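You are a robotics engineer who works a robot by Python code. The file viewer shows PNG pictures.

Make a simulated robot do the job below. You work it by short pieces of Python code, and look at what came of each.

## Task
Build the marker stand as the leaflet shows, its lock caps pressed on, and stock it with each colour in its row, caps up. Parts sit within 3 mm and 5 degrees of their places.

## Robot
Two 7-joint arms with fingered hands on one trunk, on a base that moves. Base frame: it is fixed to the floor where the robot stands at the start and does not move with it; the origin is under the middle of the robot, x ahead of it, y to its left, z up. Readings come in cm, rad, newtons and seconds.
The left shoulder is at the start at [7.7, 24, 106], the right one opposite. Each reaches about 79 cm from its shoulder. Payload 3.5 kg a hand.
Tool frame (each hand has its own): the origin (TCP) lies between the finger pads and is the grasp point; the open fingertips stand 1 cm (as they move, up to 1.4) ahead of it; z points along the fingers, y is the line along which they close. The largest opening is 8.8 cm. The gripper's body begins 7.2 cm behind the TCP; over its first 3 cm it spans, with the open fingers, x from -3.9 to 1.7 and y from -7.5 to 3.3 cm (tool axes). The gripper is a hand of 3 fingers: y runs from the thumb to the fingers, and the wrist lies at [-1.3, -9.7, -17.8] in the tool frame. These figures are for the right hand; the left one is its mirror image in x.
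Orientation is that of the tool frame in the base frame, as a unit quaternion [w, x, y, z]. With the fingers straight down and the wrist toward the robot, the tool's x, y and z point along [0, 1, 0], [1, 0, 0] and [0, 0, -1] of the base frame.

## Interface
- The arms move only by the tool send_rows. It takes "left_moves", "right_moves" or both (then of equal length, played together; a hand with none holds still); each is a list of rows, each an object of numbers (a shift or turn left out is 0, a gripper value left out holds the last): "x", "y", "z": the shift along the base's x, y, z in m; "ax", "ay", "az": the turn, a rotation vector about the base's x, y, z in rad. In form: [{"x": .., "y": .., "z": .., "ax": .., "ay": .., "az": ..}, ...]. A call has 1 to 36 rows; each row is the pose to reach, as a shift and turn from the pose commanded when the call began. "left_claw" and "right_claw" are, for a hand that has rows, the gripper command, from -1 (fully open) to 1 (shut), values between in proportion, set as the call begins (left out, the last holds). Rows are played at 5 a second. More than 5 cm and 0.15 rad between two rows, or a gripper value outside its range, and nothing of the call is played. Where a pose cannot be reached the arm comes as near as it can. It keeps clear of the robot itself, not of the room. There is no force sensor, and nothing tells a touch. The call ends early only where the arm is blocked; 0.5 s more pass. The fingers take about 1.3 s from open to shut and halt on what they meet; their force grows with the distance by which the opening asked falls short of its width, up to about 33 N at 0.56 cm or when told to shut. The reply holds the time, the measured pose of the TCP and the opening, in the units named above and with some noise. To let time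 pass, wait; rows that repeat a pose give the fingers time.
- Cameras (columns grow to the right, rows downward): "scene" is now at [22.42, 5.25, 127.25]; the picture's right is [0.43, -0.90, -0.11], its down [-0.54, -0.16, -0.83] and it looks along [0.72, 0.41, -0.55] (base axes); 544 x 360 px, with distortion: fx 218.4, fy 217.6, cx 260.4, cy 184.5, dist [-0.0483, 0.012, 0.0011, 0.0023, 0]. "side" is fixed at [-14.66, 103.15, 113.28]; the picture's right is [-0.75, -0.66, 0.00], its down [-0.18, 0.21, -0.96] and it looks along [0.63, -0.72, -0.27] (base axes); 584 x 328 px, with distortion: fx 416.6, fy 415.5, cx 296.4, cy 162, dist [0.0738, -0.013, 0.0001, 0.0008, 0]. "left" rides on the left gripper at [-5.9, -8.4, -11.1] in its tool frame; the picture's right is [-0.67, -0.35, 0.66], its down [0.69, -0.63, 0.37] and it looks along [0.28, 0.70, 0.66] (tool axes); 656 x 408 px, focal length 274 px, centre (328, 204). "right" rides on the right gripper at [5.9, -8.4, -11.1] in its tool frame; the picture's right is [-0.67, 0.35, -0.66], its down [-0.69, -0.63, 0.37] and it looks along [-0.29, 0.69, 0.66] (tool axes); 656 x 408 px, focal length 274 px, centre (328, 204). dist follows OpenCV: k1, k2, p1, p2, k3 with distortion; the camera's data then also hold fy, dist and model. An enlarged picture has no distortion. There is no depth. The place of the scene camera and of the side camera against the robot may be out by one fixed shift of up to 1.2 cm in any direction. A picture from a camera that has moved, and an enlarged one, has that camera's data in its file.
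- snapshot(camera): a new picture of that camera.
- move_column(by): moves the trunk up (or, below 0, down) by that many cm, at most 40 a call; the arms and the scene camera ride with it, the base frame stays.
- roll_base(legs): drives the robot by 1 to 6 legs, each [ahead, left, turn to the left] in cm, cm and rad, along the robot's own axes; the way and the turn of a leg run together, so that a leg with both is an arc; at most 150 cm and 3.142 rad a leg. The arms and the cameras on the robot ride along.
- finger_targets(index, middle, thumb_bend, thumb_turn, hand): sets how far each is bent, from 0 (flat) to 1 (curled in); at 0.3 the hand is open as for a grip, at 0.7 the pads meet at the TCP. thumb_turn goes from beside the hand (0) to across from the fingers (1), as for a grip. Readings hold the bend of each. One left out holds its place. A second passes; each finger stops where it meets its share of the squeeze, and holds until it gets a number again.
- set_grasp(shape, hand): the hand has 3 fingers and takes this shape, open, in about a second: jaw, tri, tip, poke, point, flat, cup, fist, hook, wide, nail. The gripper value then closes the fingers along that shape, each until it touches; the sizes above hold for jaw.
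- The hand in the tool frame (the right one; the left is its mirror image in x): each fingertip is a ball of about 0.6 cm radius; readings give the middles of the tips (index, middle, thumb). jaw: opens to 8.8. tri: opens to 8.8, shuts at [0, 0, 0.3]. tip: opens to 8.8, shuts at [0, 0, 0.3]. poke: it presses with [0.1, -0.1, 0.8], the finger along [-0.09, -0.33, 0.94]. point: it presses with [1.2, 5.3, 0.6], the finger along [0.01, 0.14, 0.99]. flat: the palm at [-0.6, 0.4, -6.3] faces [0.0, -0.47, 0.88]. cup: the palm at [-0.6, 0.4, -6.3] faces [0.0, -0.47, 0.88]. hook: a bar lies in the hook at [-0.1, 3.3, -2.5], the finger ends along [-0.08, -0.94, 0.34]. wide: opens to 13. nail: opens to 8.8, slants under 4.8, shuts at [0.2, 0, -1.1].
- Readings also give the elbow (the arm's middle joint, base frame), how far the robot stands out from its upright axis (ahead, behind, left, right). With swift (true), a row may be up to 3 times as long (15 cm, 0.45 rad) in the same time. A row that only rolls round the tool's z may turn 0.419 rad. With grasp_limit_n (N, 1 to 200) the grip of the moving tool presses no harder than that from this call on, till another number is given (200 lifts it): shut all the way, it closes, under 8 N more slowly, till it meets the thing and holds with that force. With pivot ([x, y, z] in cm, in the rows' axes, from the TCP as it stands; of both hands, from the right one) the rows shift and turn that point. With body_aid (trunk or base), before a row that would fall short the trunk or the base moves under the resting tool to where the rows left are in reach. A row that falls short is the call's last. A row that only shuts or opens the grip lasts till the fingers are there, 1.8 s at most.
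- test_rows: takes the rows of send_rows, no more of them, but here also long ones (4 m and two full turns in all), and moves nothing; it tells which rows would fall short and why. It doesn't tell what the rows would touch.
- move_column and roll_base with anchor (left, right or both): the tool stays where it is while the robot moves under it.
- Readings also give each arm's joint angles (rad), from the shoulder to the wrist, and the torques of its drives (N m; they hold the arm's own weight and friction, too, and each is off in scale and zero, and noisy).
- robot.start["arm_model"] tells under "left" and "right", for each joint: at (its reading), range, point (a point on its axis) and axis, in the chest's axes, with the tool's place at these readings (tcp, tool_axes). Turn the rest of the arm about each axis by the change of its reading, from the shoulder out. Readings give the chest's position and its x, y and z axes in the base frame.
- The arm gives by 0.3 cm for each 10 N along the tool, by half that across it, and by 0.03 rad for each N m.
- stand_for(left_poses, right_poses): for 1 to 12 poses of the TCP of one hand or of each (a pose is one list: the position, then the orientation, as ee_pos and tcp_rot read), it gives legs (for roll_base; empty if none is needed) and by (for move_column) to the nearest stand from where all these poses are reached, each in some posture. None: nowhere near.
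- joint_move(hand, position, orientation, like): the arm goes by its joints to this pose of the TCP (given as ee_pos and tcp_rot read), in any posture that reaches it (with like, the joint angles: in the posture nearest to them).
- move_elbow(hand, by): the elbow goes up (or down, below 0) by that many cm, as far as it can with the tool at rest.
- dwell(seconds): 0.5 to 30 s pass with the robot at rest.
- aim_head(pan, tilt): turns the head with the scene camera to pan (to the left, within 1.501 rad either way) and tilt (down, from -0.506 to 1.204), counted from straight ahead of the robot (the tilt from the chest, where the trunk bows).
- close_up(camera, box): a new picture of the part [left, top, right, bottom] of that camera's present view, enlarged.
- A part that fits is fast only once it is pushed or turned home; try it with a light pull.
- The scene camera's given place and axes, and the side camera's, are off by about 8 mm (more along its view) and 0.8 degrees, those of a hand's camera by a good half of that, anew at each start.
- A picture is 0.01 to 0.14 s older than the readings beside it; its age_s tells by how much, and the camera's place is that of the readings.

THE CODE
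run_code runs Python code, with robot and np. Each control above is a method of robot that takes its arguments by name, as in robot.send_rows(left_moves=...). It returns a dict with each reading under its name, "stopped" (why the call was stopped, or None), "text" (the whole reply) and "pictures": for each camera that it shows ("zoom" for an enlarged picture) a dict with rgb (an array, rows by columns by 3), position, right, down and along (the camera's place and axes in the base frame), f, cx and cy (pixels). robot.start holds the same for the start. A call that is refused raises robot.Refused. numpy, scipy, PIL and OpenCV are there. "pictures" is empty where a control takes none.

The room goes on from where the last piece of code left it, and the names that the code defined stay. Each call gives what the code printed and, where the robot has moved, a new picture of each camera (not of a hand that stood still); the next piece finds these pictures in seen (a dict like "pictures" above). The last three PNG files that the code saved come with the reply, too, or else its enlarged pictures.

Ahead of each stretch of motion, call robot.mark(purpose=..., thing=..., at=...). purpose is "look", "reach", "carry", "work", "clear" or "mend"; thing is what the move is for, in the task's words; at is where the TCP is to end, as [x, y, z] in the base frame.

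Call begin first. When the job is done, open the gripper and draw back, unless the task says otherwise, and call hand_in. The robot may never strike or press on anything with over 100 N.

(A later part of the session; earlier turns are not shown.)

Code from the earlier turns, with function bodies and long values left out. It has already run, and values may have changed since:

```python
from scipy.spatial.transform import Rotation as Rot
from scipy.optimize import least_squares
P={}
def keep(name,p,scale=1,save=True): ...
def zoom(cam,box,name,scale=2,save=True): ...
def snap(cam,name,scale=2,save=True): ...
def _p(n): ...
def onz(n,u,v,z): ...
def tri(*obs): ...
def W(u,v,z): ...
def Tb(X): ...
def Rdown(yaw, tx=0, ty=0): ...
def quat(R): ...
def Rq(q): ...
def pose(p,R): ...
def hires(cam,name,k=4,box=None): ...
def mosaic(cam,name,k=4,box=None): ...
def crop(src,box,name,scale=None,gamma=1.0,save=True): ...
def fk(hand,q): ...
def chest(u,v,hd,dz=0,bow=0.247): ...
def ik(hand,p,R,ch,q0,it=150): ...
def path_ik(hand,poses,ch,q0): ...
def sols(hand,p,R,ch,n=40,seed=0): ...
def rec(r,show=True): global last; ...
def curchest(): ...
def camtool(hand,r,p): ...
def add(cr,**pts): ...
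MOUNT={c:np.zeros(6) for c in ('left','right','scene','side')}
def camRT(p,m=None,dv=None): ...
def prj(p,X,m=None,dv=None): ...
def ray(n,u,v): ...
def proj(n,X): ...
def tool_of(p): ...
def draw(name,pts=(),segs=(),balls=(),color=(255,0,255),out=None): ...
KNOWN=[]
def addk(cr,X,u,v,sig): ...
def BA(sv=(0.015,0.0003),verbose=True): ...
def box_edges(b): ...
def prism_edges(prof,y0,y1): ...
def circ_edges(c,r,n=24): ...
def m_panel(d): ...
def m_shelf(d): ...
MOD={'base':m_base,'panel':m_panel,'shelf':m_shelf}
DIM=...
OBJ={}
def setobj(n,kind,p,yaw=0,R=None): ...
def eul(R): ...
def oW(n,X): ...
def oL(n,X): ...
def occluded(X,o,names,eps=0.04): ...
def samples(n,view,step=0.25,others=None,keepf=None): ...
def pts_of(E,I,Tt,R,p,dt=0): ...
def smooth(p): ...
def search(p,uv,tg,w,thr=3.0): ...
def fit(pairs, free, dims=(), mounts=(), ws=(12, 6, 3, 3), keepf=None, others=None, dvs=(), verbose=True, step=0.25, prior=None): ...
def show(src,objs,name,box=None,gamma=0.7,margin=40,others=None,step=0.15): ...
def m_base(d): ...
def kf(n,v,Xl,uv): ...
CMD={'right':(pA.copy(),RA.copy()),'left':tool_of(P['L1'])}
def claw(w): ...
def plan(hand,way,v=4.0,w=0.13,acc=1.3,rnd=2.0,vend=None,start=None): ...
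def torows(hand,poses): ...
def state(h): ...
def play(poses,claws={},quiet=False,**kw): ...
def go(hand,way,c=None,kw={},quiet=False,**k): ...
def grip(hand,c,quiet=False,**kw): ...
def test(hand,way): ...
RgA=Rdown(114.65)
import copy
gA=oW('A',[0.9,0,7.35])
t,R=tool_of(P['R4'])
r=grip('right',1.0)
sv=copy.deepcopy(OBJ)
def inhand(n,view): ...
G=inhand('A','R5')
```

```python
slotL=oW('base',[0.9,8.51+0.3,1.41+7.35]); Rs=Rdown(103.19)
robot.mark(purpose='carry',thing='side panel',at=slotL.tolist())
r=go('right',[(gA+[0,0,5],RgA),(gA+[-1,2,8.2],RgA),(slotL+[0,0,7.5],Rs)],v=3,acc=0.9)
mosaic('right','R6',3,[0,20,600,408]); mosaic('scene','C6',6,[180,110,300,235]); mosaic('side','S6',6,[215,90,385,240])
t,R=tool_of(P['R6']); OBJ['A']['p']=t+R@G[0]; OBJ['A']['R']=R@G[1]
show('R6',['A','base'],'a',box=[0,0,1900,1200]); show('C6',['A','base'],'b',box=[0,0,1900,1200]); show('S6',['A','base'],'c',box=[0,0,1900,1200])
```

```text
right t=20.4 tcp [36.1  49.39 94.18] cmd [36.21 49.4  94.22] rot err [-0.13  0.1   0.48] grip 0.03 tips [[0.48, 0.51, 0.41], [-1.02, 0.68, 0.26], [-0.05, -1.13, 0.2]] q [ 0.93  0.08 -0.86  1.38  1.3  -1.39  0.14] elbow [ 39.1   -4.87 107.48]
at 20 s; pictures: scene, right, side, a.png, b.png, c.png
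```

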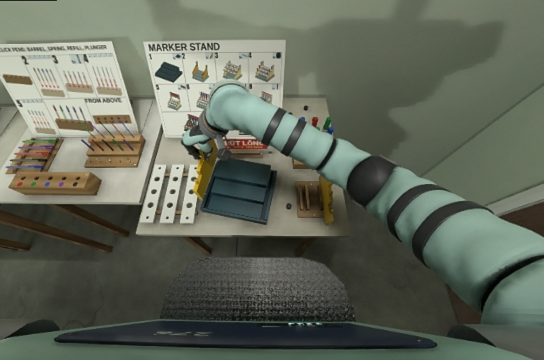

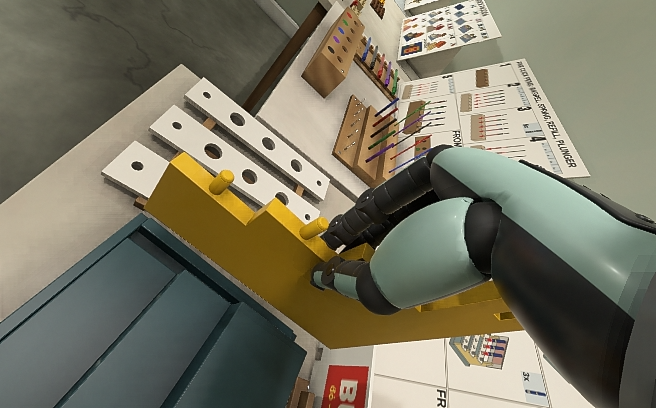

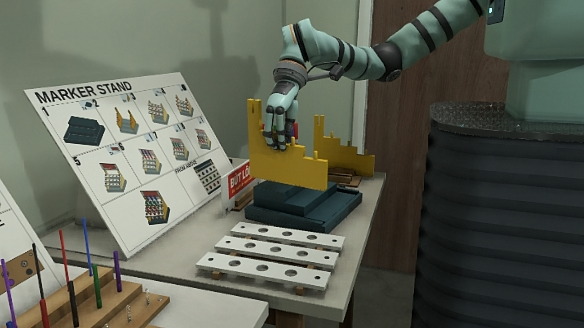

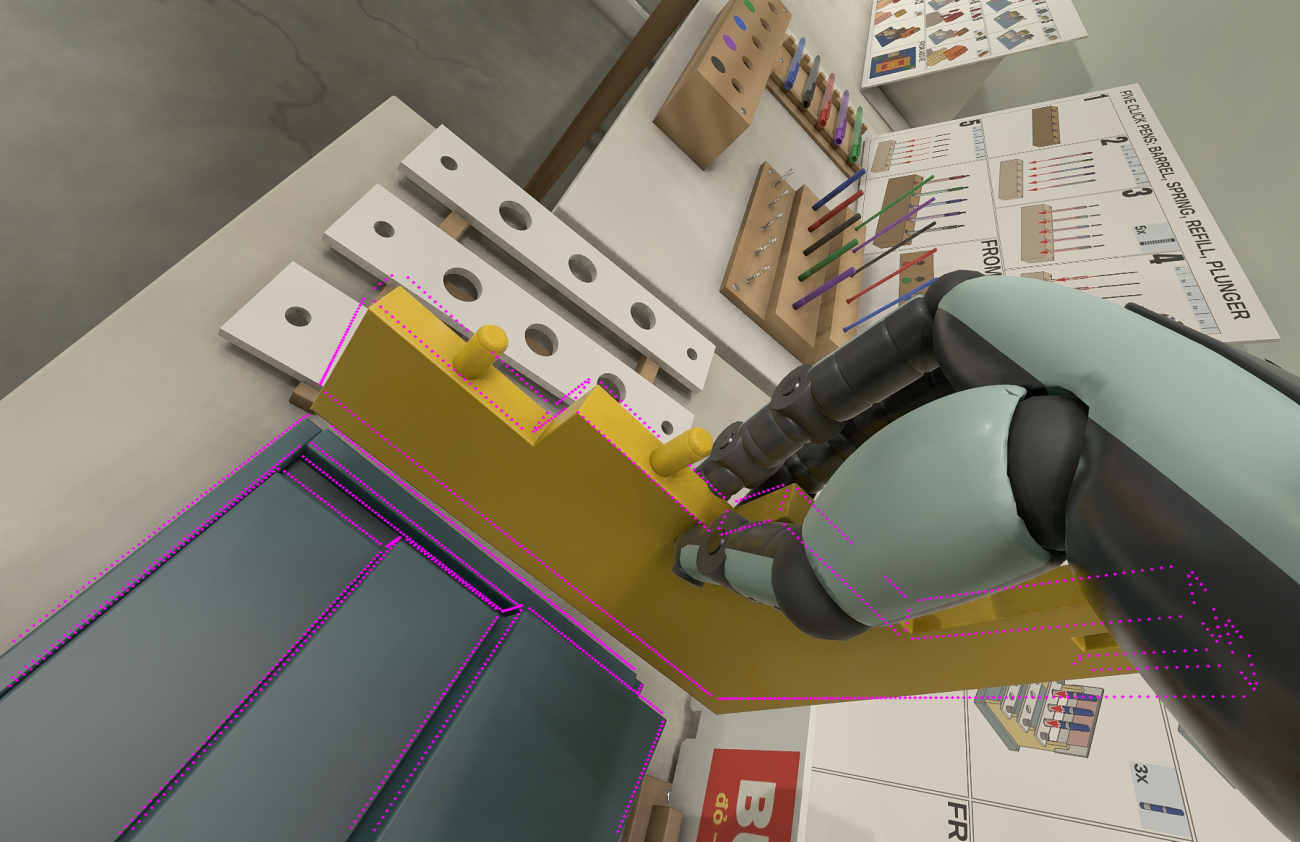

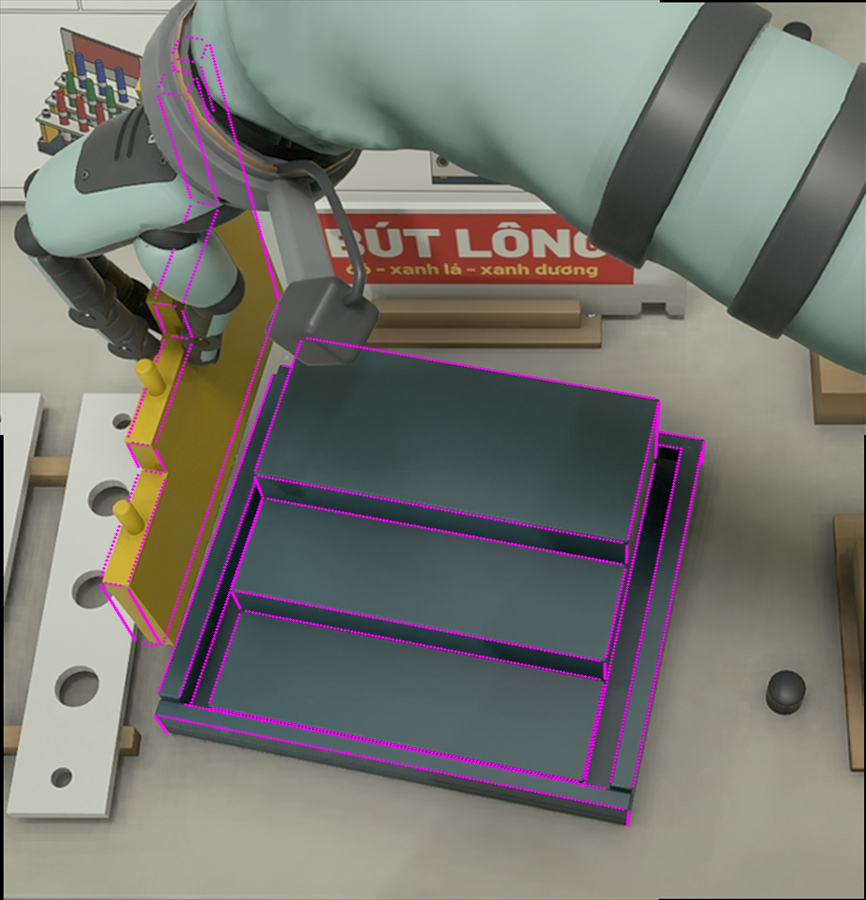

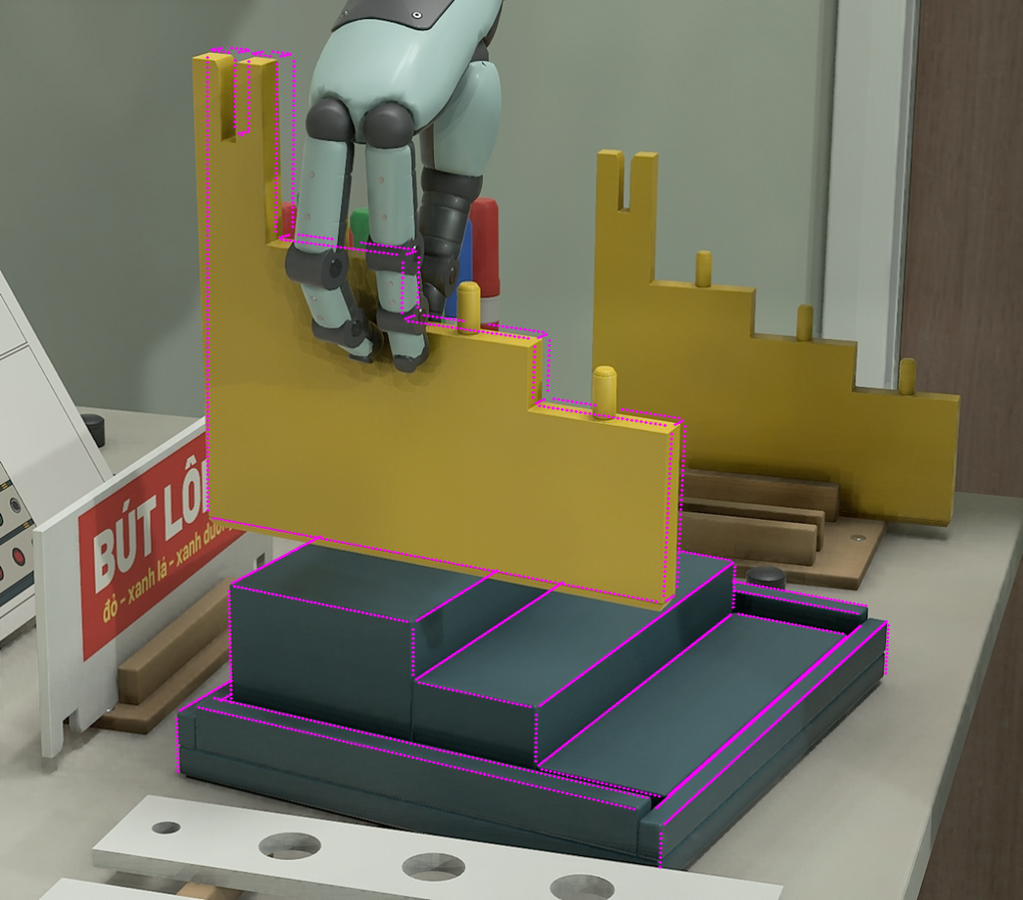

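```python
import inspect
def pnp(n,obs,free='xyzabc'):
    o=OBJ[n]; ix=['xyzabc'.index(c) for c in free]
    def st(x):
        d=np.zeros(6); d[ix]=x; return o['p']+d[:3],Rot.from_rotvec(d[3:]*.1).as_matrix()@o['R']
    def f(x):
        p,R=st(x); return np.concatenate([proj(c,p+R@np.array(X,float))-[u,v] for c,X,u,v in obs]+[x*.3])
    s=least_squares(f,np.zeros(len(ix)),loss='soft_l1',f_scale=3); o['p'],o['R']=st(s.x); print('pnp',n,o['p'],eul(o['R']),'res',np.abs(s.fun).max().round(1))
def colcls(rgb,kind):
    r,g,b=[rgb[...,i].astype(float)+1 for i in range(3)]
    if kind=='panel': return (b/g<0.62)&(g/r>0.68)&(g/r<1.0)&(r>45)
    if kind=='base': return (r/g<0.93)&(b/g>0.94)&(g<150)
    if kind in('shelf','sign'): return (np.minimum(np.minimum(r,g),b)>85)&(np.abs(r/g-1)<.16)&(np.abs(b/g-.95)<.16)
    return np.ones(r.shape,bool)
EXCL={}
def kf(n,v,Xl,uv):
    p=P[v]; kind=OBJ[n]['kind']; ok=np.zeros(len(Xl),bool); H,Wd=p['rgb'].shape[:2]
    for dx,dy in [(7,0),(-7,0),(0,7),(0,-7),(0,0)]:
        ok|=colcls(p['rgb'][np.clip(uv[:,1]+dy,0,H-1).astype(int),np.clip(uv[:,0]+dx,0,Wd-1).astype(int)],kind)
    if kind=='panel' and OBJ[n]['p'][2]<79: ok&=(Xl[:,2]>0.3)|(np.abs(Xl[:,0])>5.6)
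    return ok
def fit(pairs,free,dims=(),mounts=(),ws=(12,6,3,3),keepf=kf,others=None,dvs=(),verbose=True,step=0.25,dvsig=(0.2,0.005)):
    for w in ws:
        data=[]
        for n,v in pairs:
            I,Tt=samples(n,v,step,others,keepf)
            if len(I)==0: continue
            o=OBJ[n]; E=MOD[o['kind']](DIM[o['kind']])[0]; p=P[v]
            uv=prj(p,pts_of(E,I,Tt,o['R'],o['p'])); tg=prj(p,pts_of(E,I,Tt,o['R'],o['p'],1e-3))-uv; tg/=np.linalg.norm(tg,axis=1,keepdims=True)+1e-12
            m,nr,ok=search(p,uv,tg,w); data.append((n,v,I[ok],Tt[ok],m[ok],nr[ok]))
        var=[('o',n,c) for n,s in free.items() for c in s]+[('d',k,key) for k,key in dims]+[('m',c,i) for c in mounts for i in range(6)]+[('v',v,i) for v in dvs for i in range(6)]
        def state_(x):
            po={n:np.zeros(6) for n in OBJ}; dm={k:dict(d) for k,d in DIM.items()}; mo={c:m.copy() for c,m in MOUNT.items()}; dv={v:P[v].get('dv',np.zeros(6)).copy() for v in {d[1] for d in data}|set(dvs)}
            for xi,(t,a,b) in zip(x,var):
                if t=='o': po[a]['xyzabc'.index(b)]=xi*(0.1 if b in 'abc' else 1)
                elif t=='d': dm[a][b]+=xi
                elif t=='m': mo[a][b]+=xi*(0.03 if b>2 else 1)
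                else: dv[a][b]+=xi*(0.03 if b>2 else 1)
            return po,dm,mo,dv
        c=max(1.0,w/4)
        def f(x,parts=False):
            po,dm,mo,dv=state_(x); Es={k:MOD[k](dm[k])[0] for k in {OBJ[d[0]]['kind'] for d in data}}; r=[]
            for n,v,I,Tt,m,nr in data:
                o=OBJ[n]; X=pts_of(Es[o['kind']],I,Tt,Rot.from_rotvec(po[n][3:]).as_matrix()@o['R'],o['p']+po[n][:3])
                r.append(((prj(P[v],X,mo[P[v]['cam']],dv[v])-m)*nr).sum(1))
            if parts: return r
            r=np.concatenate(r); r=[np.sign(r)*c*np.sqrt(np.log1p((r/c)**2)),x*1.0]
            for v in dvs: r.append(2*dv[v]/np.r_[[dvsig[0]]*3,[dvsig[1]]*3])
            if mounts:
                for v,Xk,u,sg in KNOWN: r.append(2*(prj(P[v],Xk,mo[P[v]['cam']],np.zeros(6))-u)/sg)
            return np.concatenate(r)
        s=least_squares(f,np.zeros(len(var)),max_nfev=25)
        rr=f(s.x,True); po,dm,mo,dv=state_(s.x)
        for n in free: OBJ[n]['p']=OBJ[n]['p']+po[n][:3]; OBJ[n]['R']=Rot.from_rotvec(po[n][3:]).as_matrix()@OBJ[n]['R']
        for k in dm: DIM[k].update(dm[k])
        for cc in mounts: MOUNT[cc]=mo[cc]
        for v in dvs: P[v]['dv']=dv[v]
    if verbose:
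        print(' '.join(f'{d[0]}/{d[1]}:{len(r)},{np.median(np.abs(r)):.2f}' for d,r in zip(data,rr) if len(r)))
        for n in free: print(n,OBJ[n]['p'],'yaw,pitch,roll',eul(OBJ[n]['R']))
        for k in {k for k,_ in dims}: print(k,{a:round(float(b),2) for a,b in DIM[k].items()})
        for cc in mounts: print(cc,MOUNT[cc][:3],np.degrees(MOUNT[cc][3:]))
        for v in dvs: print(v,'dv',P[v]['dv'][:3],np.degrees(P[v]['dv'][3:]),end='; ')
        print()
pnp('A',[('a',(-8,-.5,0),311,405),('a',(-8,-.5,5.4),369,308),('a',(-8,.5,5.4),398,287),('a',(8,-.5,0),716,714),('a',(-3.5,-.5,7.4),578,416),
         ('c',(-8,.5,5.4),667,431),('c',(8,.5,15),193,58),('c',(-8,.5,0),662,605),('c',(8,.5,0),208,522),('b',(-8,.5,5.4),107,583),('b',(-8,-.5,0),175,641)])
fit([(n,v) for n in ('A','base','s1','s2','s3') for v in ('R6','C6','S6')],{'A':'xyzabc'},dvs=['R6','C6'],ws=(12,8,5,3,3))
def rel(n,ref='base'): return oL(ref,OBJ[n]['p']),eul(OBJ[ref]['R'].T@OBJ[n]['R'])
print(rel('A'))
show('R6',['A','base'],'a',box=[0,300,1900,1200])
```

```text
pnp A [35.47 48.75 86.85] [14.67 -0.36 -1.45] res 3.8
A/R6:249,0.20 A/C6:217,0.26 A/S6:321,0.43 base/R6:454,0.40 base/C6:975,0.38 base/S6:718,0.56 s1/R6:54,0.14 s1/C6:241,0.13 s1/S6:189,0.11 s2/R6:228,0.14 s2/C6:62,0.24 s2/S6:10,0.15 s3/R6:272,0.17
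A [35.41 48.78 86.88] yaw,pitch,roll [14.72 -0.76 -2.47]
R6 dv [-0.15  0.09 -0.09] [ 0.13 -0.02 -0.19]; C6 dv [-0.01 -0.08 -0.13] [ 0.12 -0.03 -0.02]; 
(array([-0.02,  8.4 ,  8.93]), array([ 1.53, -0.76, -2.47]))
at 20 s; pictures: a.png
```

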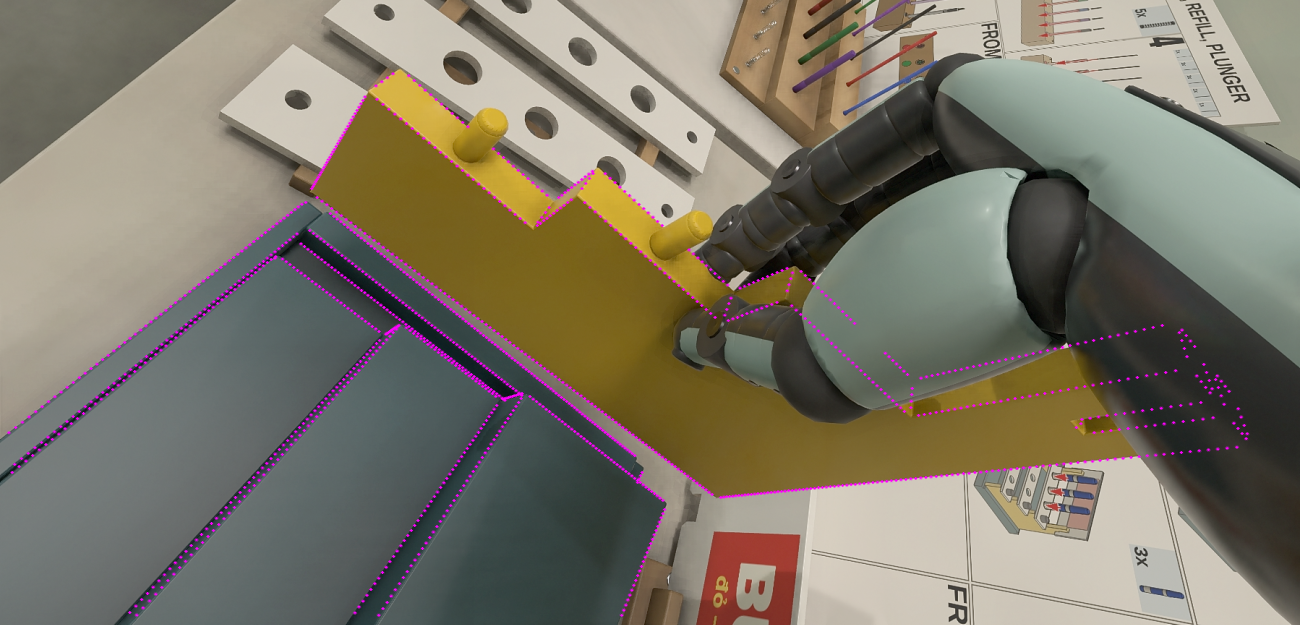

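```python
def for_obj(hand,n,p,R):
    o=OBJ[n]; dR=R@o['R'].T; c,Rc=CMD[hand]; return np.array(p)+dR@(c-o['p']), dR@Rc
def move_obj(hand,n,way,c=None,**k):
    w=[for_obj(hand,n,p,R) for p,R in way]; c0,R0=CMD[hand]
    r=go(hand,w,c,**k); c1,R1=CMD[hand]; o=OBJ[n]; dR=R1@R0.T; o['p']=c1+dR@(o['p']-c0); o['R']=dR@o['R']; return r
Rb=OBJ['base']['R']
r=move_obj('right','A',[(oW('base',[0,8.68,7.4]),Rb),(oW('base',[0,8.58,3.5]),Rb)],v=1.5,acc=0.7,rnd=1)
mosaic('right','R7',3,[0,20,600,408]); mosaic('scene','C7',6,[180,110,300,235]); mosaic('side','S7',6,[215,90,385,240])
fit([(n,v) for n in ('A','base','s1','s2','s3') for v in ('R7','C7','S7')],{'A':'xyzabc'},dvs=['R7','C7'],ws=(14,8,5,3,3))
print(rel('A'))
show('R7',['A','base'],'a',box=[0,300,1900,1200]);show('C7',['A','base'],'b',box=[50,150,500,750])
```

```text
right t=22.1 tcp [36.44 49.43 88.72] cmd [36.37 49.27 88.79] rot err [-0.18  0.06 -0.08] grip 0.03 tips [[0.48, 0.51, 0.41], [-1.02, 0.68, 0.26], [-0.05, -1.13, 0.2]] q [ 0.84  0.06 -0.88  1.28  1.21 -1.22  0.01] elbow [ 37.17  -4.91 105.26]
A/R7:192,0.40 A/C7:179,0.30 A/S7:323,0.62 base/R7:266,0.85 base/C7:831,0.41 base/S7:572,0.59 s1/R7:128,0.18 s1/C7:326,0.17 s1/S7:188,0.11 s2/R7:296,0.17 s2/C7:62,0.13 s2/S7:10,0.14 s3/R7:263,0.13
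A [35.48 48.95 81.54] yaw,pitch,roll [13.03  0.18 -0.46]
R7 dv [-0.15  0.17 -0.03] [ 0.14  0.11 -0.08]; C7 dv [-0.06 -0.09 -0.13] [ 0.11 -0.08 -0.01]; 
(array([0.09, 8.54, 3.58]), array([-0.16,  0.18, -0.46]))
at 22 s; pictures: scene, right, side, a.png, b.png
```

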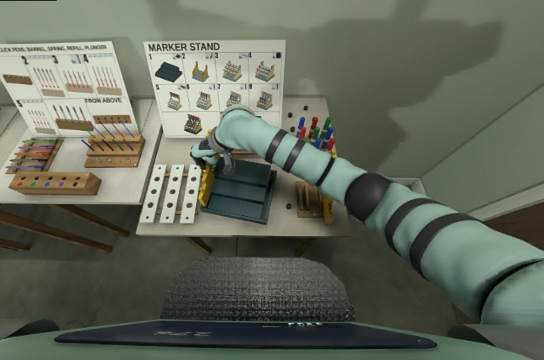

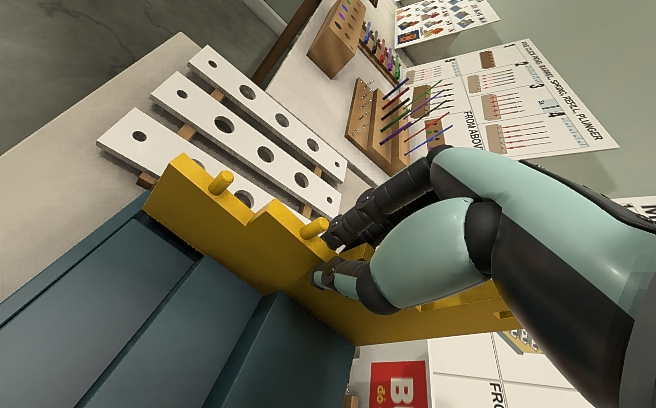

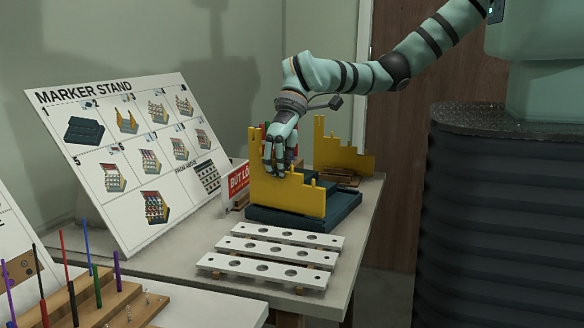

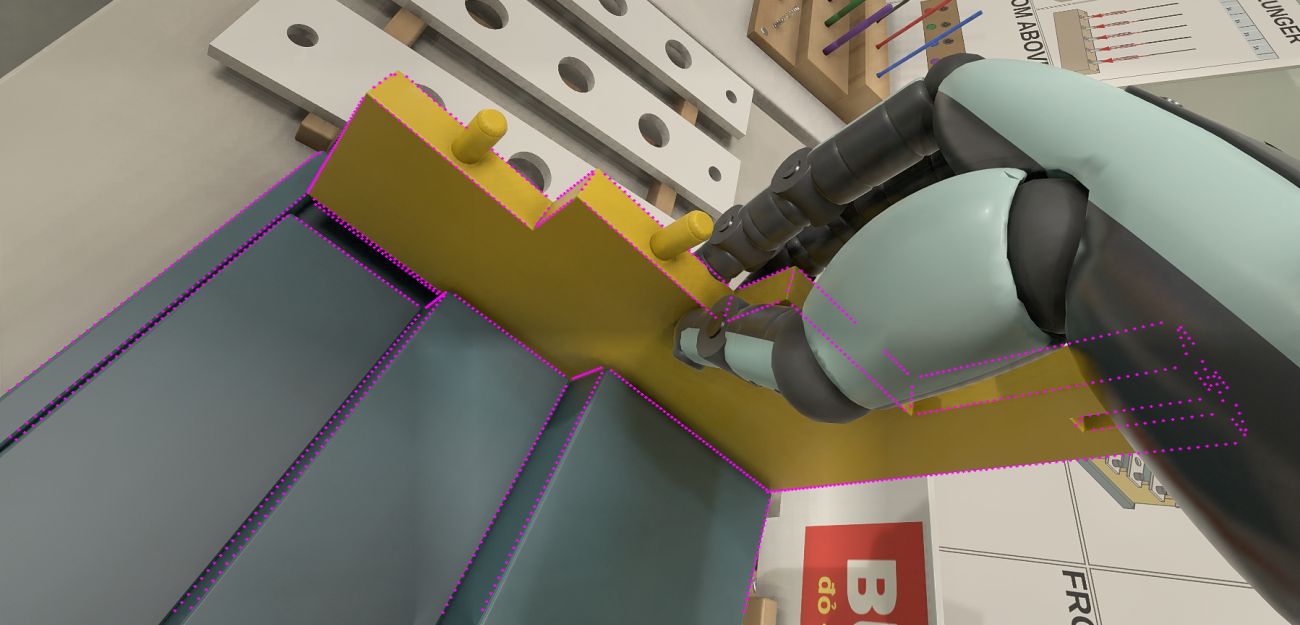

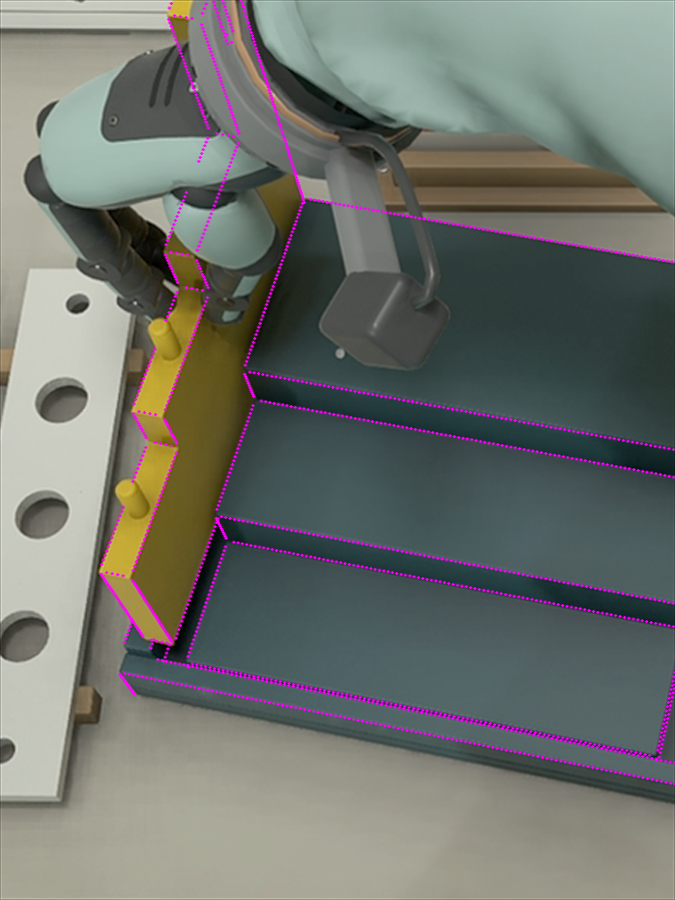

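```python
r=move_obj('right','A',[(oW('base',[0,8.51,3.1]),Rb),(oW('base',[0,8.51,1.33]),Rb)],v=0.7,acc=0.5,rnd=0.3)
def views(tag,hand='right',hb=(0,20,600,408),cb=(180,110,300,235),sb=(215,90,385,240),k=3):
    out=[]
    if hand: n=hand[0].upper()+tag; mosaic(hand,n,k,list(hb)); out.append(n)
    if cb: mosaic('scene','C'+tag,6,list(cb)); out.append('C'+tag)
    if sb: mosaic('side','S'+tag,6,list(sb)); out.append('S'+tag)
    return out
vs=views('8')
fit([(n,v) for n in ('A','base','s1','s2','s3') for v in vs],{'A':'xyzabc','base':'xyc'},dvs=vs[:2],ws=(14,8,5,3,3))
print(rel('A'))
show('S8',['A','base'],'a');show('C8',['A','base'],'b',box=[50,150,500,750])
```

```text
right t=23.5 tcp [36.55 49.22 86.98] cmd [36.29 49.16 86.54] rot err [ 0.17 -0.13  0.1 ] grip 0.07 tips [[0.43, 0.43, 0.42], [-1.02, 0.68, 0.26], [-0.18, -1.04, 0.21]] q [ 0.81  0.05 -0.89  1.25  1.19 -1.15 -0.06] elbow [ 36.65  -5.05 104.53]
A/R8:50,1.39 A/C8:126,1.49 A/S8:104,1.11 base/R8:247,0.73 base/C8:790,0.34 base/S8:552,0.49 s1/R8:145,0.12 s1/C8:324,0.12 s1/S8:188,0.11 s2/R8:285,0.22 s2/C8:59,0.18 s2/S8:10,0.14 s3/R8:262,0.11
A [35.46 48.93 79.74] yaw,pitch,roll [13.8  -0.72 -0.99]
base [37.35 40.63 77.96] yaw,pitch,roll [13.24  0.    0.  ]
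R8 dv [-0.15  0.2   0.03] [ 0.06  0.18 -0.17]; C8 dv [-0.15  0.04 -0.15] [ 0.01 -0.17 -0.01]; 
(array([0.07, 8.51, 1.79]), array([ 0.56, -0.72, -0.99]))
at 23 s; pictures: scene, right, side, a.png, b.png
```

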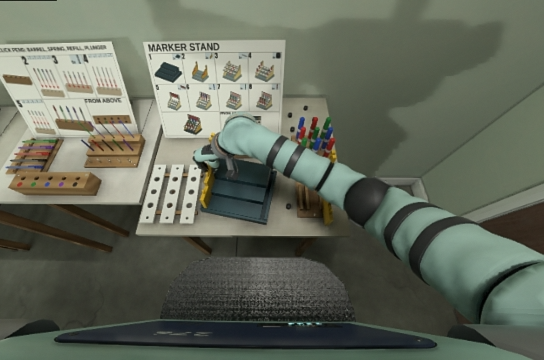

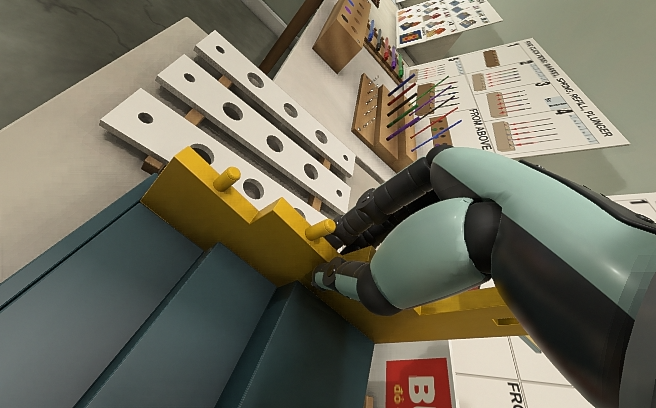

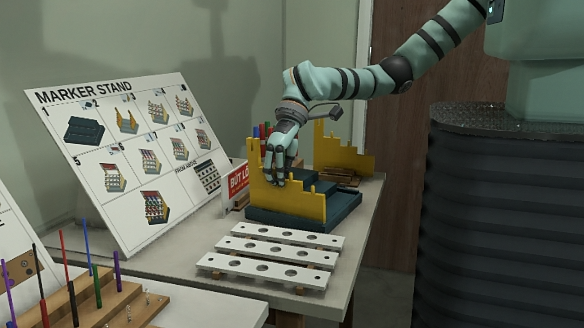

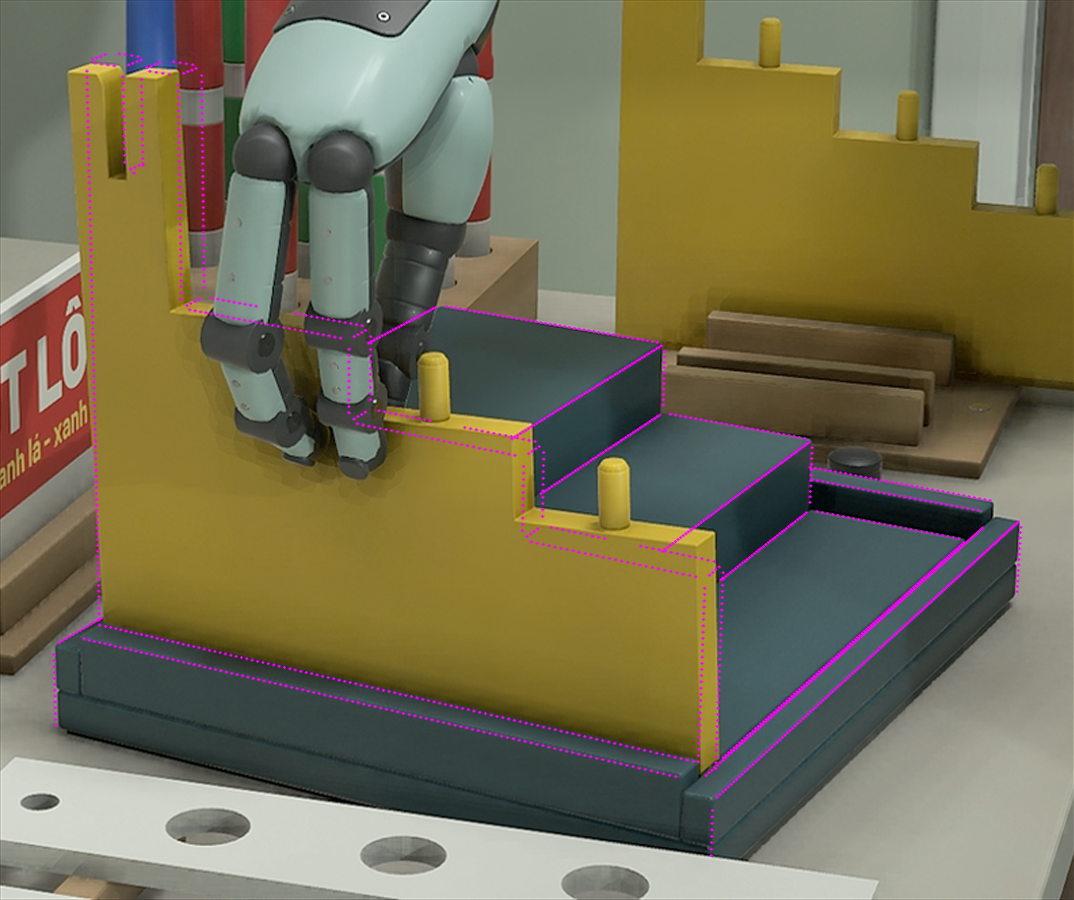

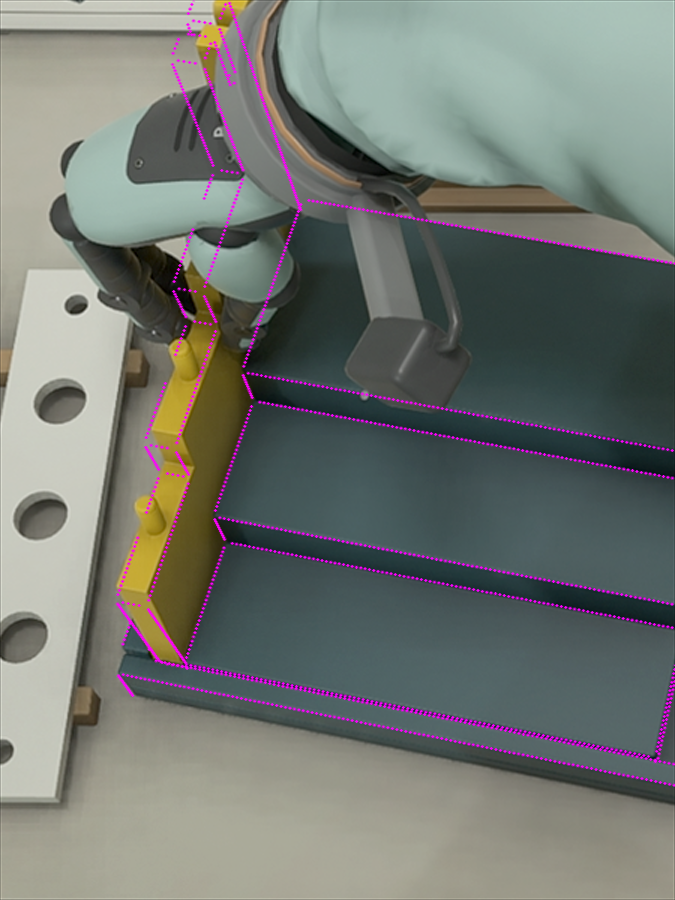

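```python
pnp('A',[('a',(-8,.5,5.4),698,545),('a',(-8,-.5,5.4),714,532),('a',(8,.5,15),68,70),('a',(-3.5,.5,7.4),511,435),('a',(5.5,.5,9.4),172,312),('b',(-8,.5,5.4),122,592),('b',(-8,-.5,5.4),152,596),('b',(5.5,.5,15),198,48)])
fit([(n,v) for n in ('A','base','s1','s2','s3') for v in vs],{'A':'xyzabc'},dvs=vs[:2],ws=(10,6,4,3,3))
print(rel('A'))
for X in [(-8,0,0),(8,0,0),(-8,.5,0),(-8,-.5,0)]: print(X,oL('base',oW('A',X)))
def around(v,X,name,r=60,gamma=.6,ry=None):
    uv=prj(P[v],X); ry=ry or r*.7; return crop(v,[uv[0]-r,uv[1]-ry,uv[0]+r,uv[1]+ry],name,gamma=gamma,scale=min(1000/(2*r),8))
mosaic('right','Rz',6,[100,160,209,228]); P['Rz']['dv']=P['R8']['dv']
X=oW('base',[-8,8.5,2.3]); around('Rz',X,'a',160); around('C8',X,'b',50); around('S8',X,'c',70)
```

```text
pnp A [35.41 48.81 79.84] [13.74  2.97  0.53] res 5.5
A/R8:173,0.46 A/C8:171,0.36 A/S8:259,0.50 base/R8:245,0.71 base/C8:791,0.40 base/S8:553,0.49 s1/R8:152,0.16 s1/C8:323,0.13 s1/S8:188,0.11 s2/R8:282,0.21 s2/C8:59,0.12 s2/S8:10,0.14 s3/R8:262,0.11
A [35.36 48.89 79.85] yaw,pitch,roll [13.52  3.18  0.65]
R8 dv [-0.16  0.2   0.05] [ 0.03  0.16 -0.17]; C8 dv [-0.04 -0.07 -0.16] [ 0.11 -0.07  0.01]; 
(array([-0.04,  8.49,  1.89]), array([0.28, 3.18, 0.65]))
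(-8, 0, 0) [-8.03  8.45  2.34]
(8, 0, 0) [7.95 8.53 1.45]
(-8, 0.5, 0) [-8.03  8.95  2.34]
(-8, -0.5, 0) [-8.03  7.95  2.33]
at 23 s; pictures: a.png, b.png, c.png
```

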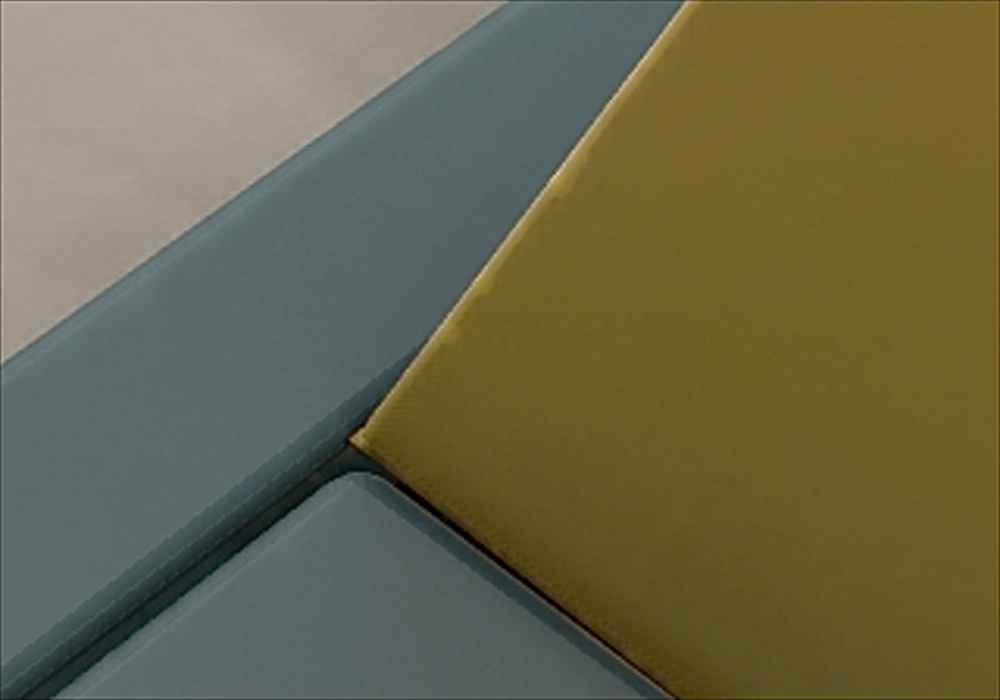

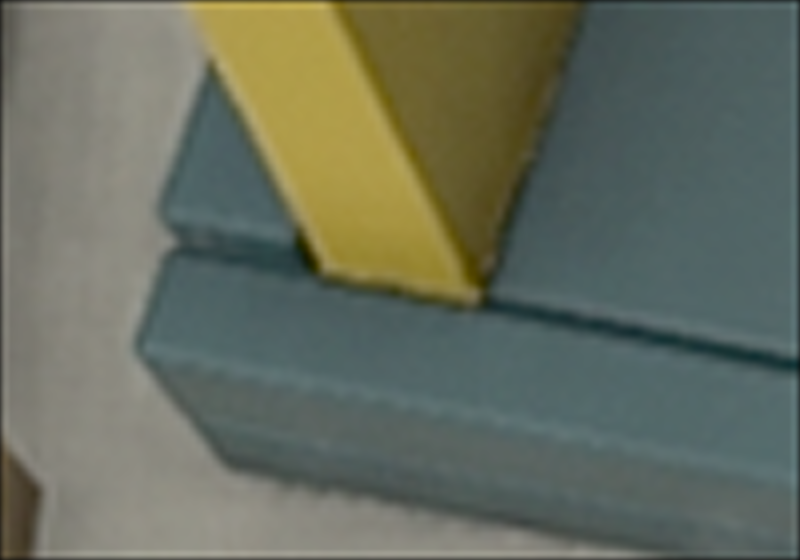

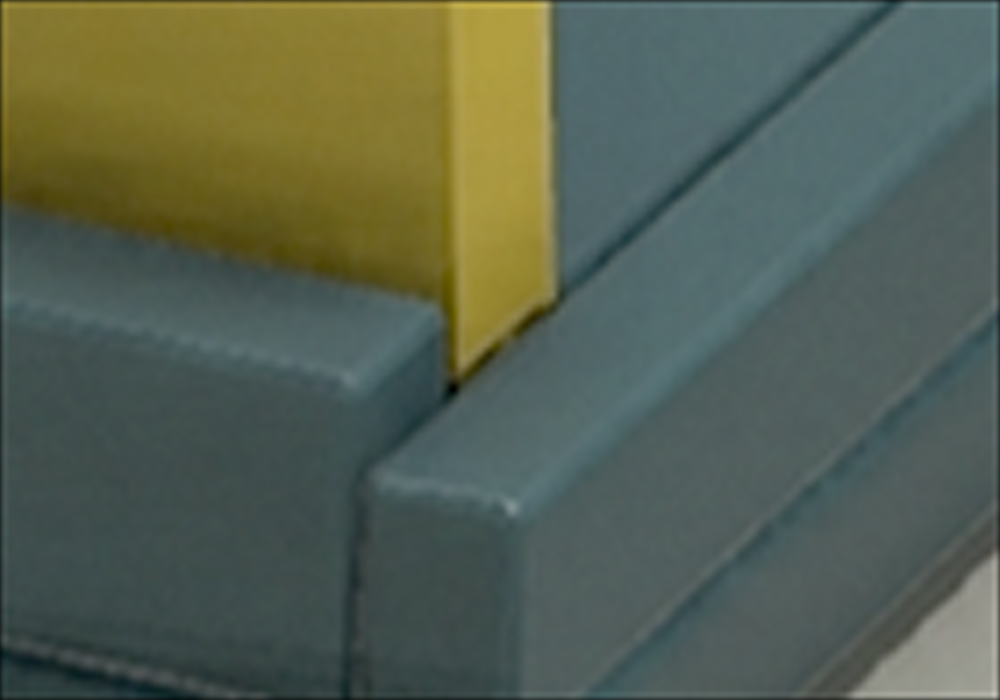

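```python
def true_tool(v):
    p=P[v]; t,R=tool_of(p); dv=p.get('dv',np.zeros(6)); dR=Rot.from_rotvec(dv[3:]).as_matrix(); o=np.array(p['position'])
    return o+dv[:3]+dR@(t-o), dR@R
t7,R7=true_tool('R7'); t8,R8=true_tool('R8')
off=t7-np.array([36.37,49.27,88.79]); defl=t8-CMD['right'][0]-off; print('offset',off,'deflection',defl)
OBJ['A']['p']=OBJ['A']['p']-defl
def RB(yaw=0,pitch=0,roll=0): return OBJ['base']['R']@Rot.from_euler('ZYX',[yaw,pitch,roll],degrees=True).as_matrix()
robot.mark(purpose='mend',thing='side panel',at=CMD['right'][0].tolist())
r=move_obj('right','A',[(oW('base',[0.04,8.53,2.1]),RB(0,3.0,0)),(oW('base',[0.04,8.53,1.75]),RB(0,1.2,0)),(oW('base',[0.02,8.52,1.42]),RB())],v=0.3,w=0.015,acc=0.4,rnd=0)
vs=views('9')
fit([(n,v) for n in ('A','base','s1','s2','s3') for v in vs],{'A':'xyzabc'},dvs=vs[:2],ws=(20,14,8,5,3,3))
print(rel('A'))
show('S9',['A','base'],'a')
```

```text
offset [-0.07  0.16  0.06] deflection [ 0.21 -0.03  0.41]
right t=25.1 tcp [36.25 49.22 86.62] cmd [36.15 49.15 86.53] rot err [ 0.01  0.24 -0.05] grip 0.06 tips [[0.51, 0.54, 0.41], [-1.02, 0.68, 0.26], [-0.05, -1.08, 0.3]] q [ 0.8   0.05 -0.92  1.28  1.11 -1.15 -0.02] elbow [ 36.4   -5.11 104.3 ]
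A/R9:172,0.43 A/C9:149,0.32 A/S9:254,0.52 base/R9:249,0.62 base/C9:723,0.42 base/S9:552,0.43 s1/R9:166,0.14 s1/C9:319,0.13 s1/S9:188,0.11 s2/R9:274,0.21 s2/C9:62,0.10 s2/S9:10,0.14 s3/R9:253,0.12
A [35.38 48.86 79.41] yaw,pitch,roll [13.25 -0.06  0.17]
R9 dv [-0.13  0.05 -0.06] [ 0.03  0.16 -0.14]; C9 dv [-0.04 -0.07 -0.14] [ 0.11 -0.06  0.01]; 
(array([-0.03,  8.46,  1.45]), array([ 0.02, -0.06,  0.17]))
at 25 s; pictures: scene, right, side, a.png
```

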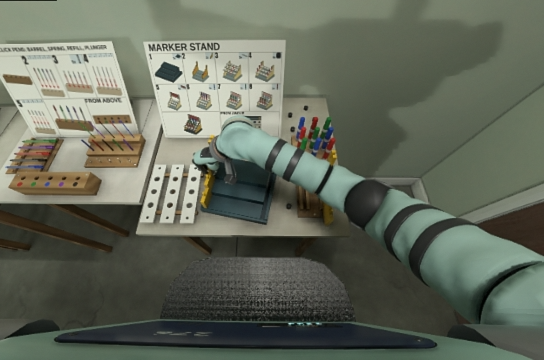

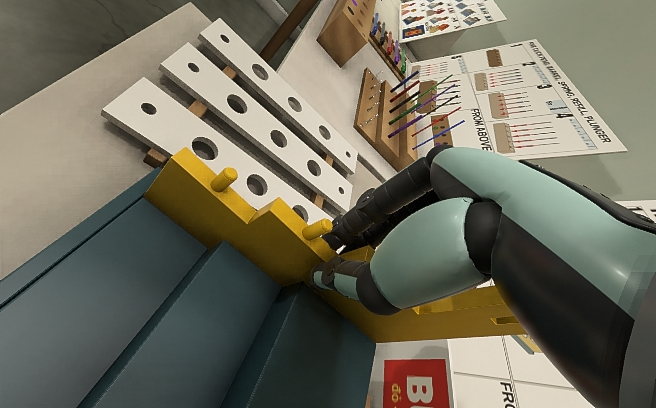

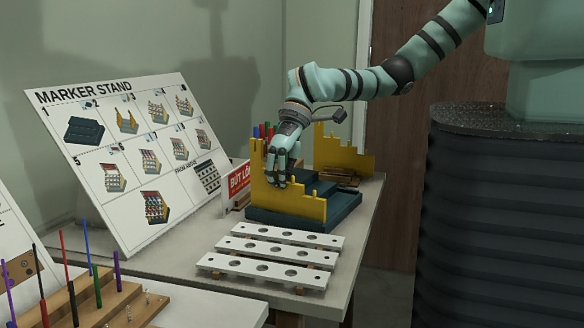

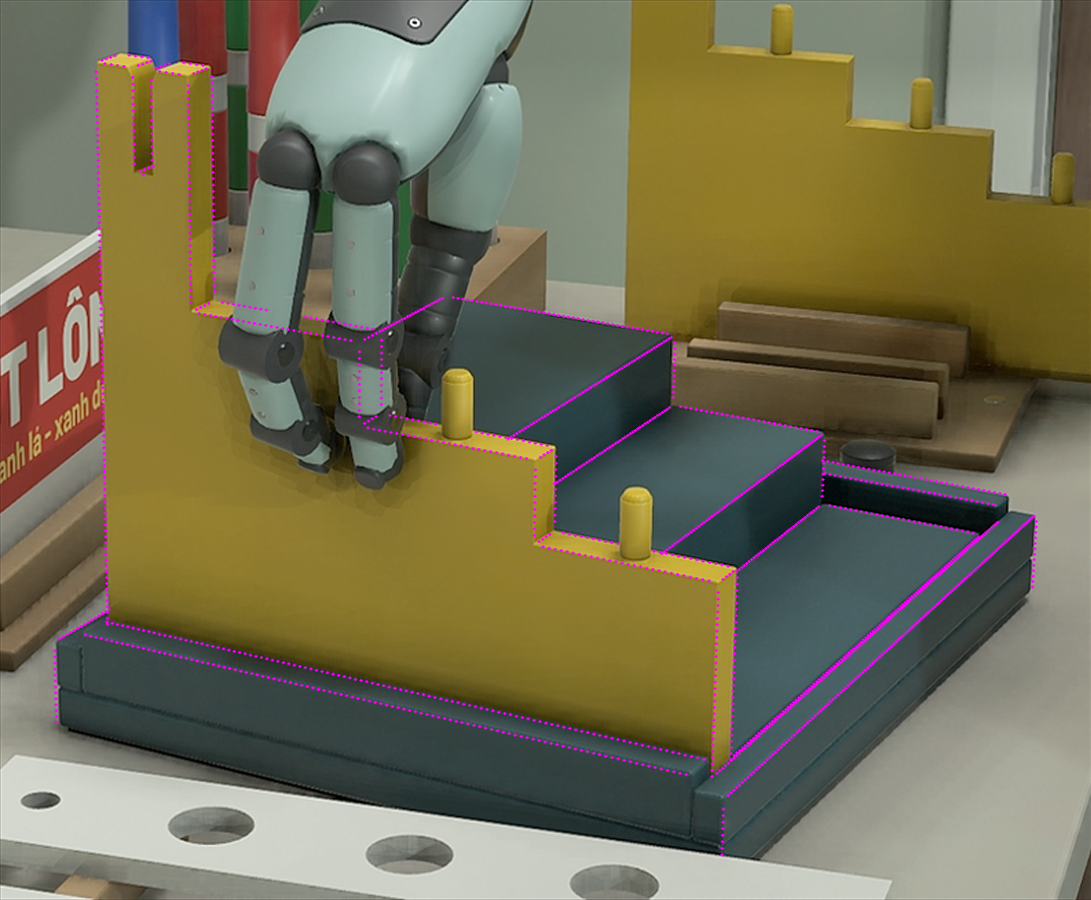

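```python
def release_go(hand,w,way,kw={},**k): return play({hand:[CMD[hand]]+plan(hand,way,**k)},{hand:claw(w)},**kw)
c,Rc=CMD['right']
gB=oW('B',[0.85,0,7.35]); RgB=Rdown(114.65)
robot.mark(purpose='clear',thing='side panel',at=(c+[0,0,7]).tolist())
r=grip('right',claw(3.0),quiet=True)
robot.mark(purpose='reach',thing='second side panel',at=gB.tolist())
r=go('right',[(c+[0,0,7.5],Rc),(gB+[0,0,8],RgB),(gB,RgB)],v=4,acc=1.2)
vs=views('10',cb=(180,110,365,235))
sv=copy.deepcopy(OBJ)
fit([(n,v) for n in ('A','B','base','s1','s2','s3') for v in vs],{'A':'xyzabc','B':'xyzabc'},dvs=vs[:2],ws=(14,8,5,3,3))
print(rel('A')); t,R=true_tool(vs[0]); print('tcp in B',oL('B',t))
```

```text
right t=30.2 tcp [46.23 16.62 85.8 ] cmd [46.12 16.64 85.98] rot err [ 0.22  0.05 -0.05] grip 3.09 tips [[0.54, 2.1, 0.34], [-0.95, 2.08, 0.33], [0.09, -2.2, 0.18]] q [ 0.41  0.87 -0.65  1.77  1.83 -1.33 -0.65] elbow [ 26.83 -29.9  107.23]
A/R10:263,0.36 A/C10:275,0.38 A/S10:289,0.46 B/R10:203,0.29 B/C10:261,0.46 B/S10:293,0.36 base/R10:601,0.44 base/C10:896,0.51 base/S10:609,0.49 s1/R10:71,0.31 s1/C10:340,0.12 s1/S10:188,0.11 s2/R10:92,0.24 s2/C10:59,0.18 s2/S10:10,0.14 s3/R10:112,0.30
A [35.38 48.86 79.41] yaw,pitch,roll [13.18 -0.03  0.02]
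B [45.27 16.37 78.7 ] yaw,pitch,roll [24.62 -0.    0.17]
R10 dv [-0.12  0.22 -0.1 ] [ 0.08  0.2  -0.04]; C10 dv [ 0.01 -0.04 -0.14] [ 0.09 -0.02  0.01]; 
(array([-0.03,  8.46,  1.45]), array([-0.05, -0.03,  0.02]))
tcp in B [0.88 0.   7.14]
at 30 s; pictures: scene, right, side, 333_zoom.png, 334_zoom.png, 335_zoom.png
```

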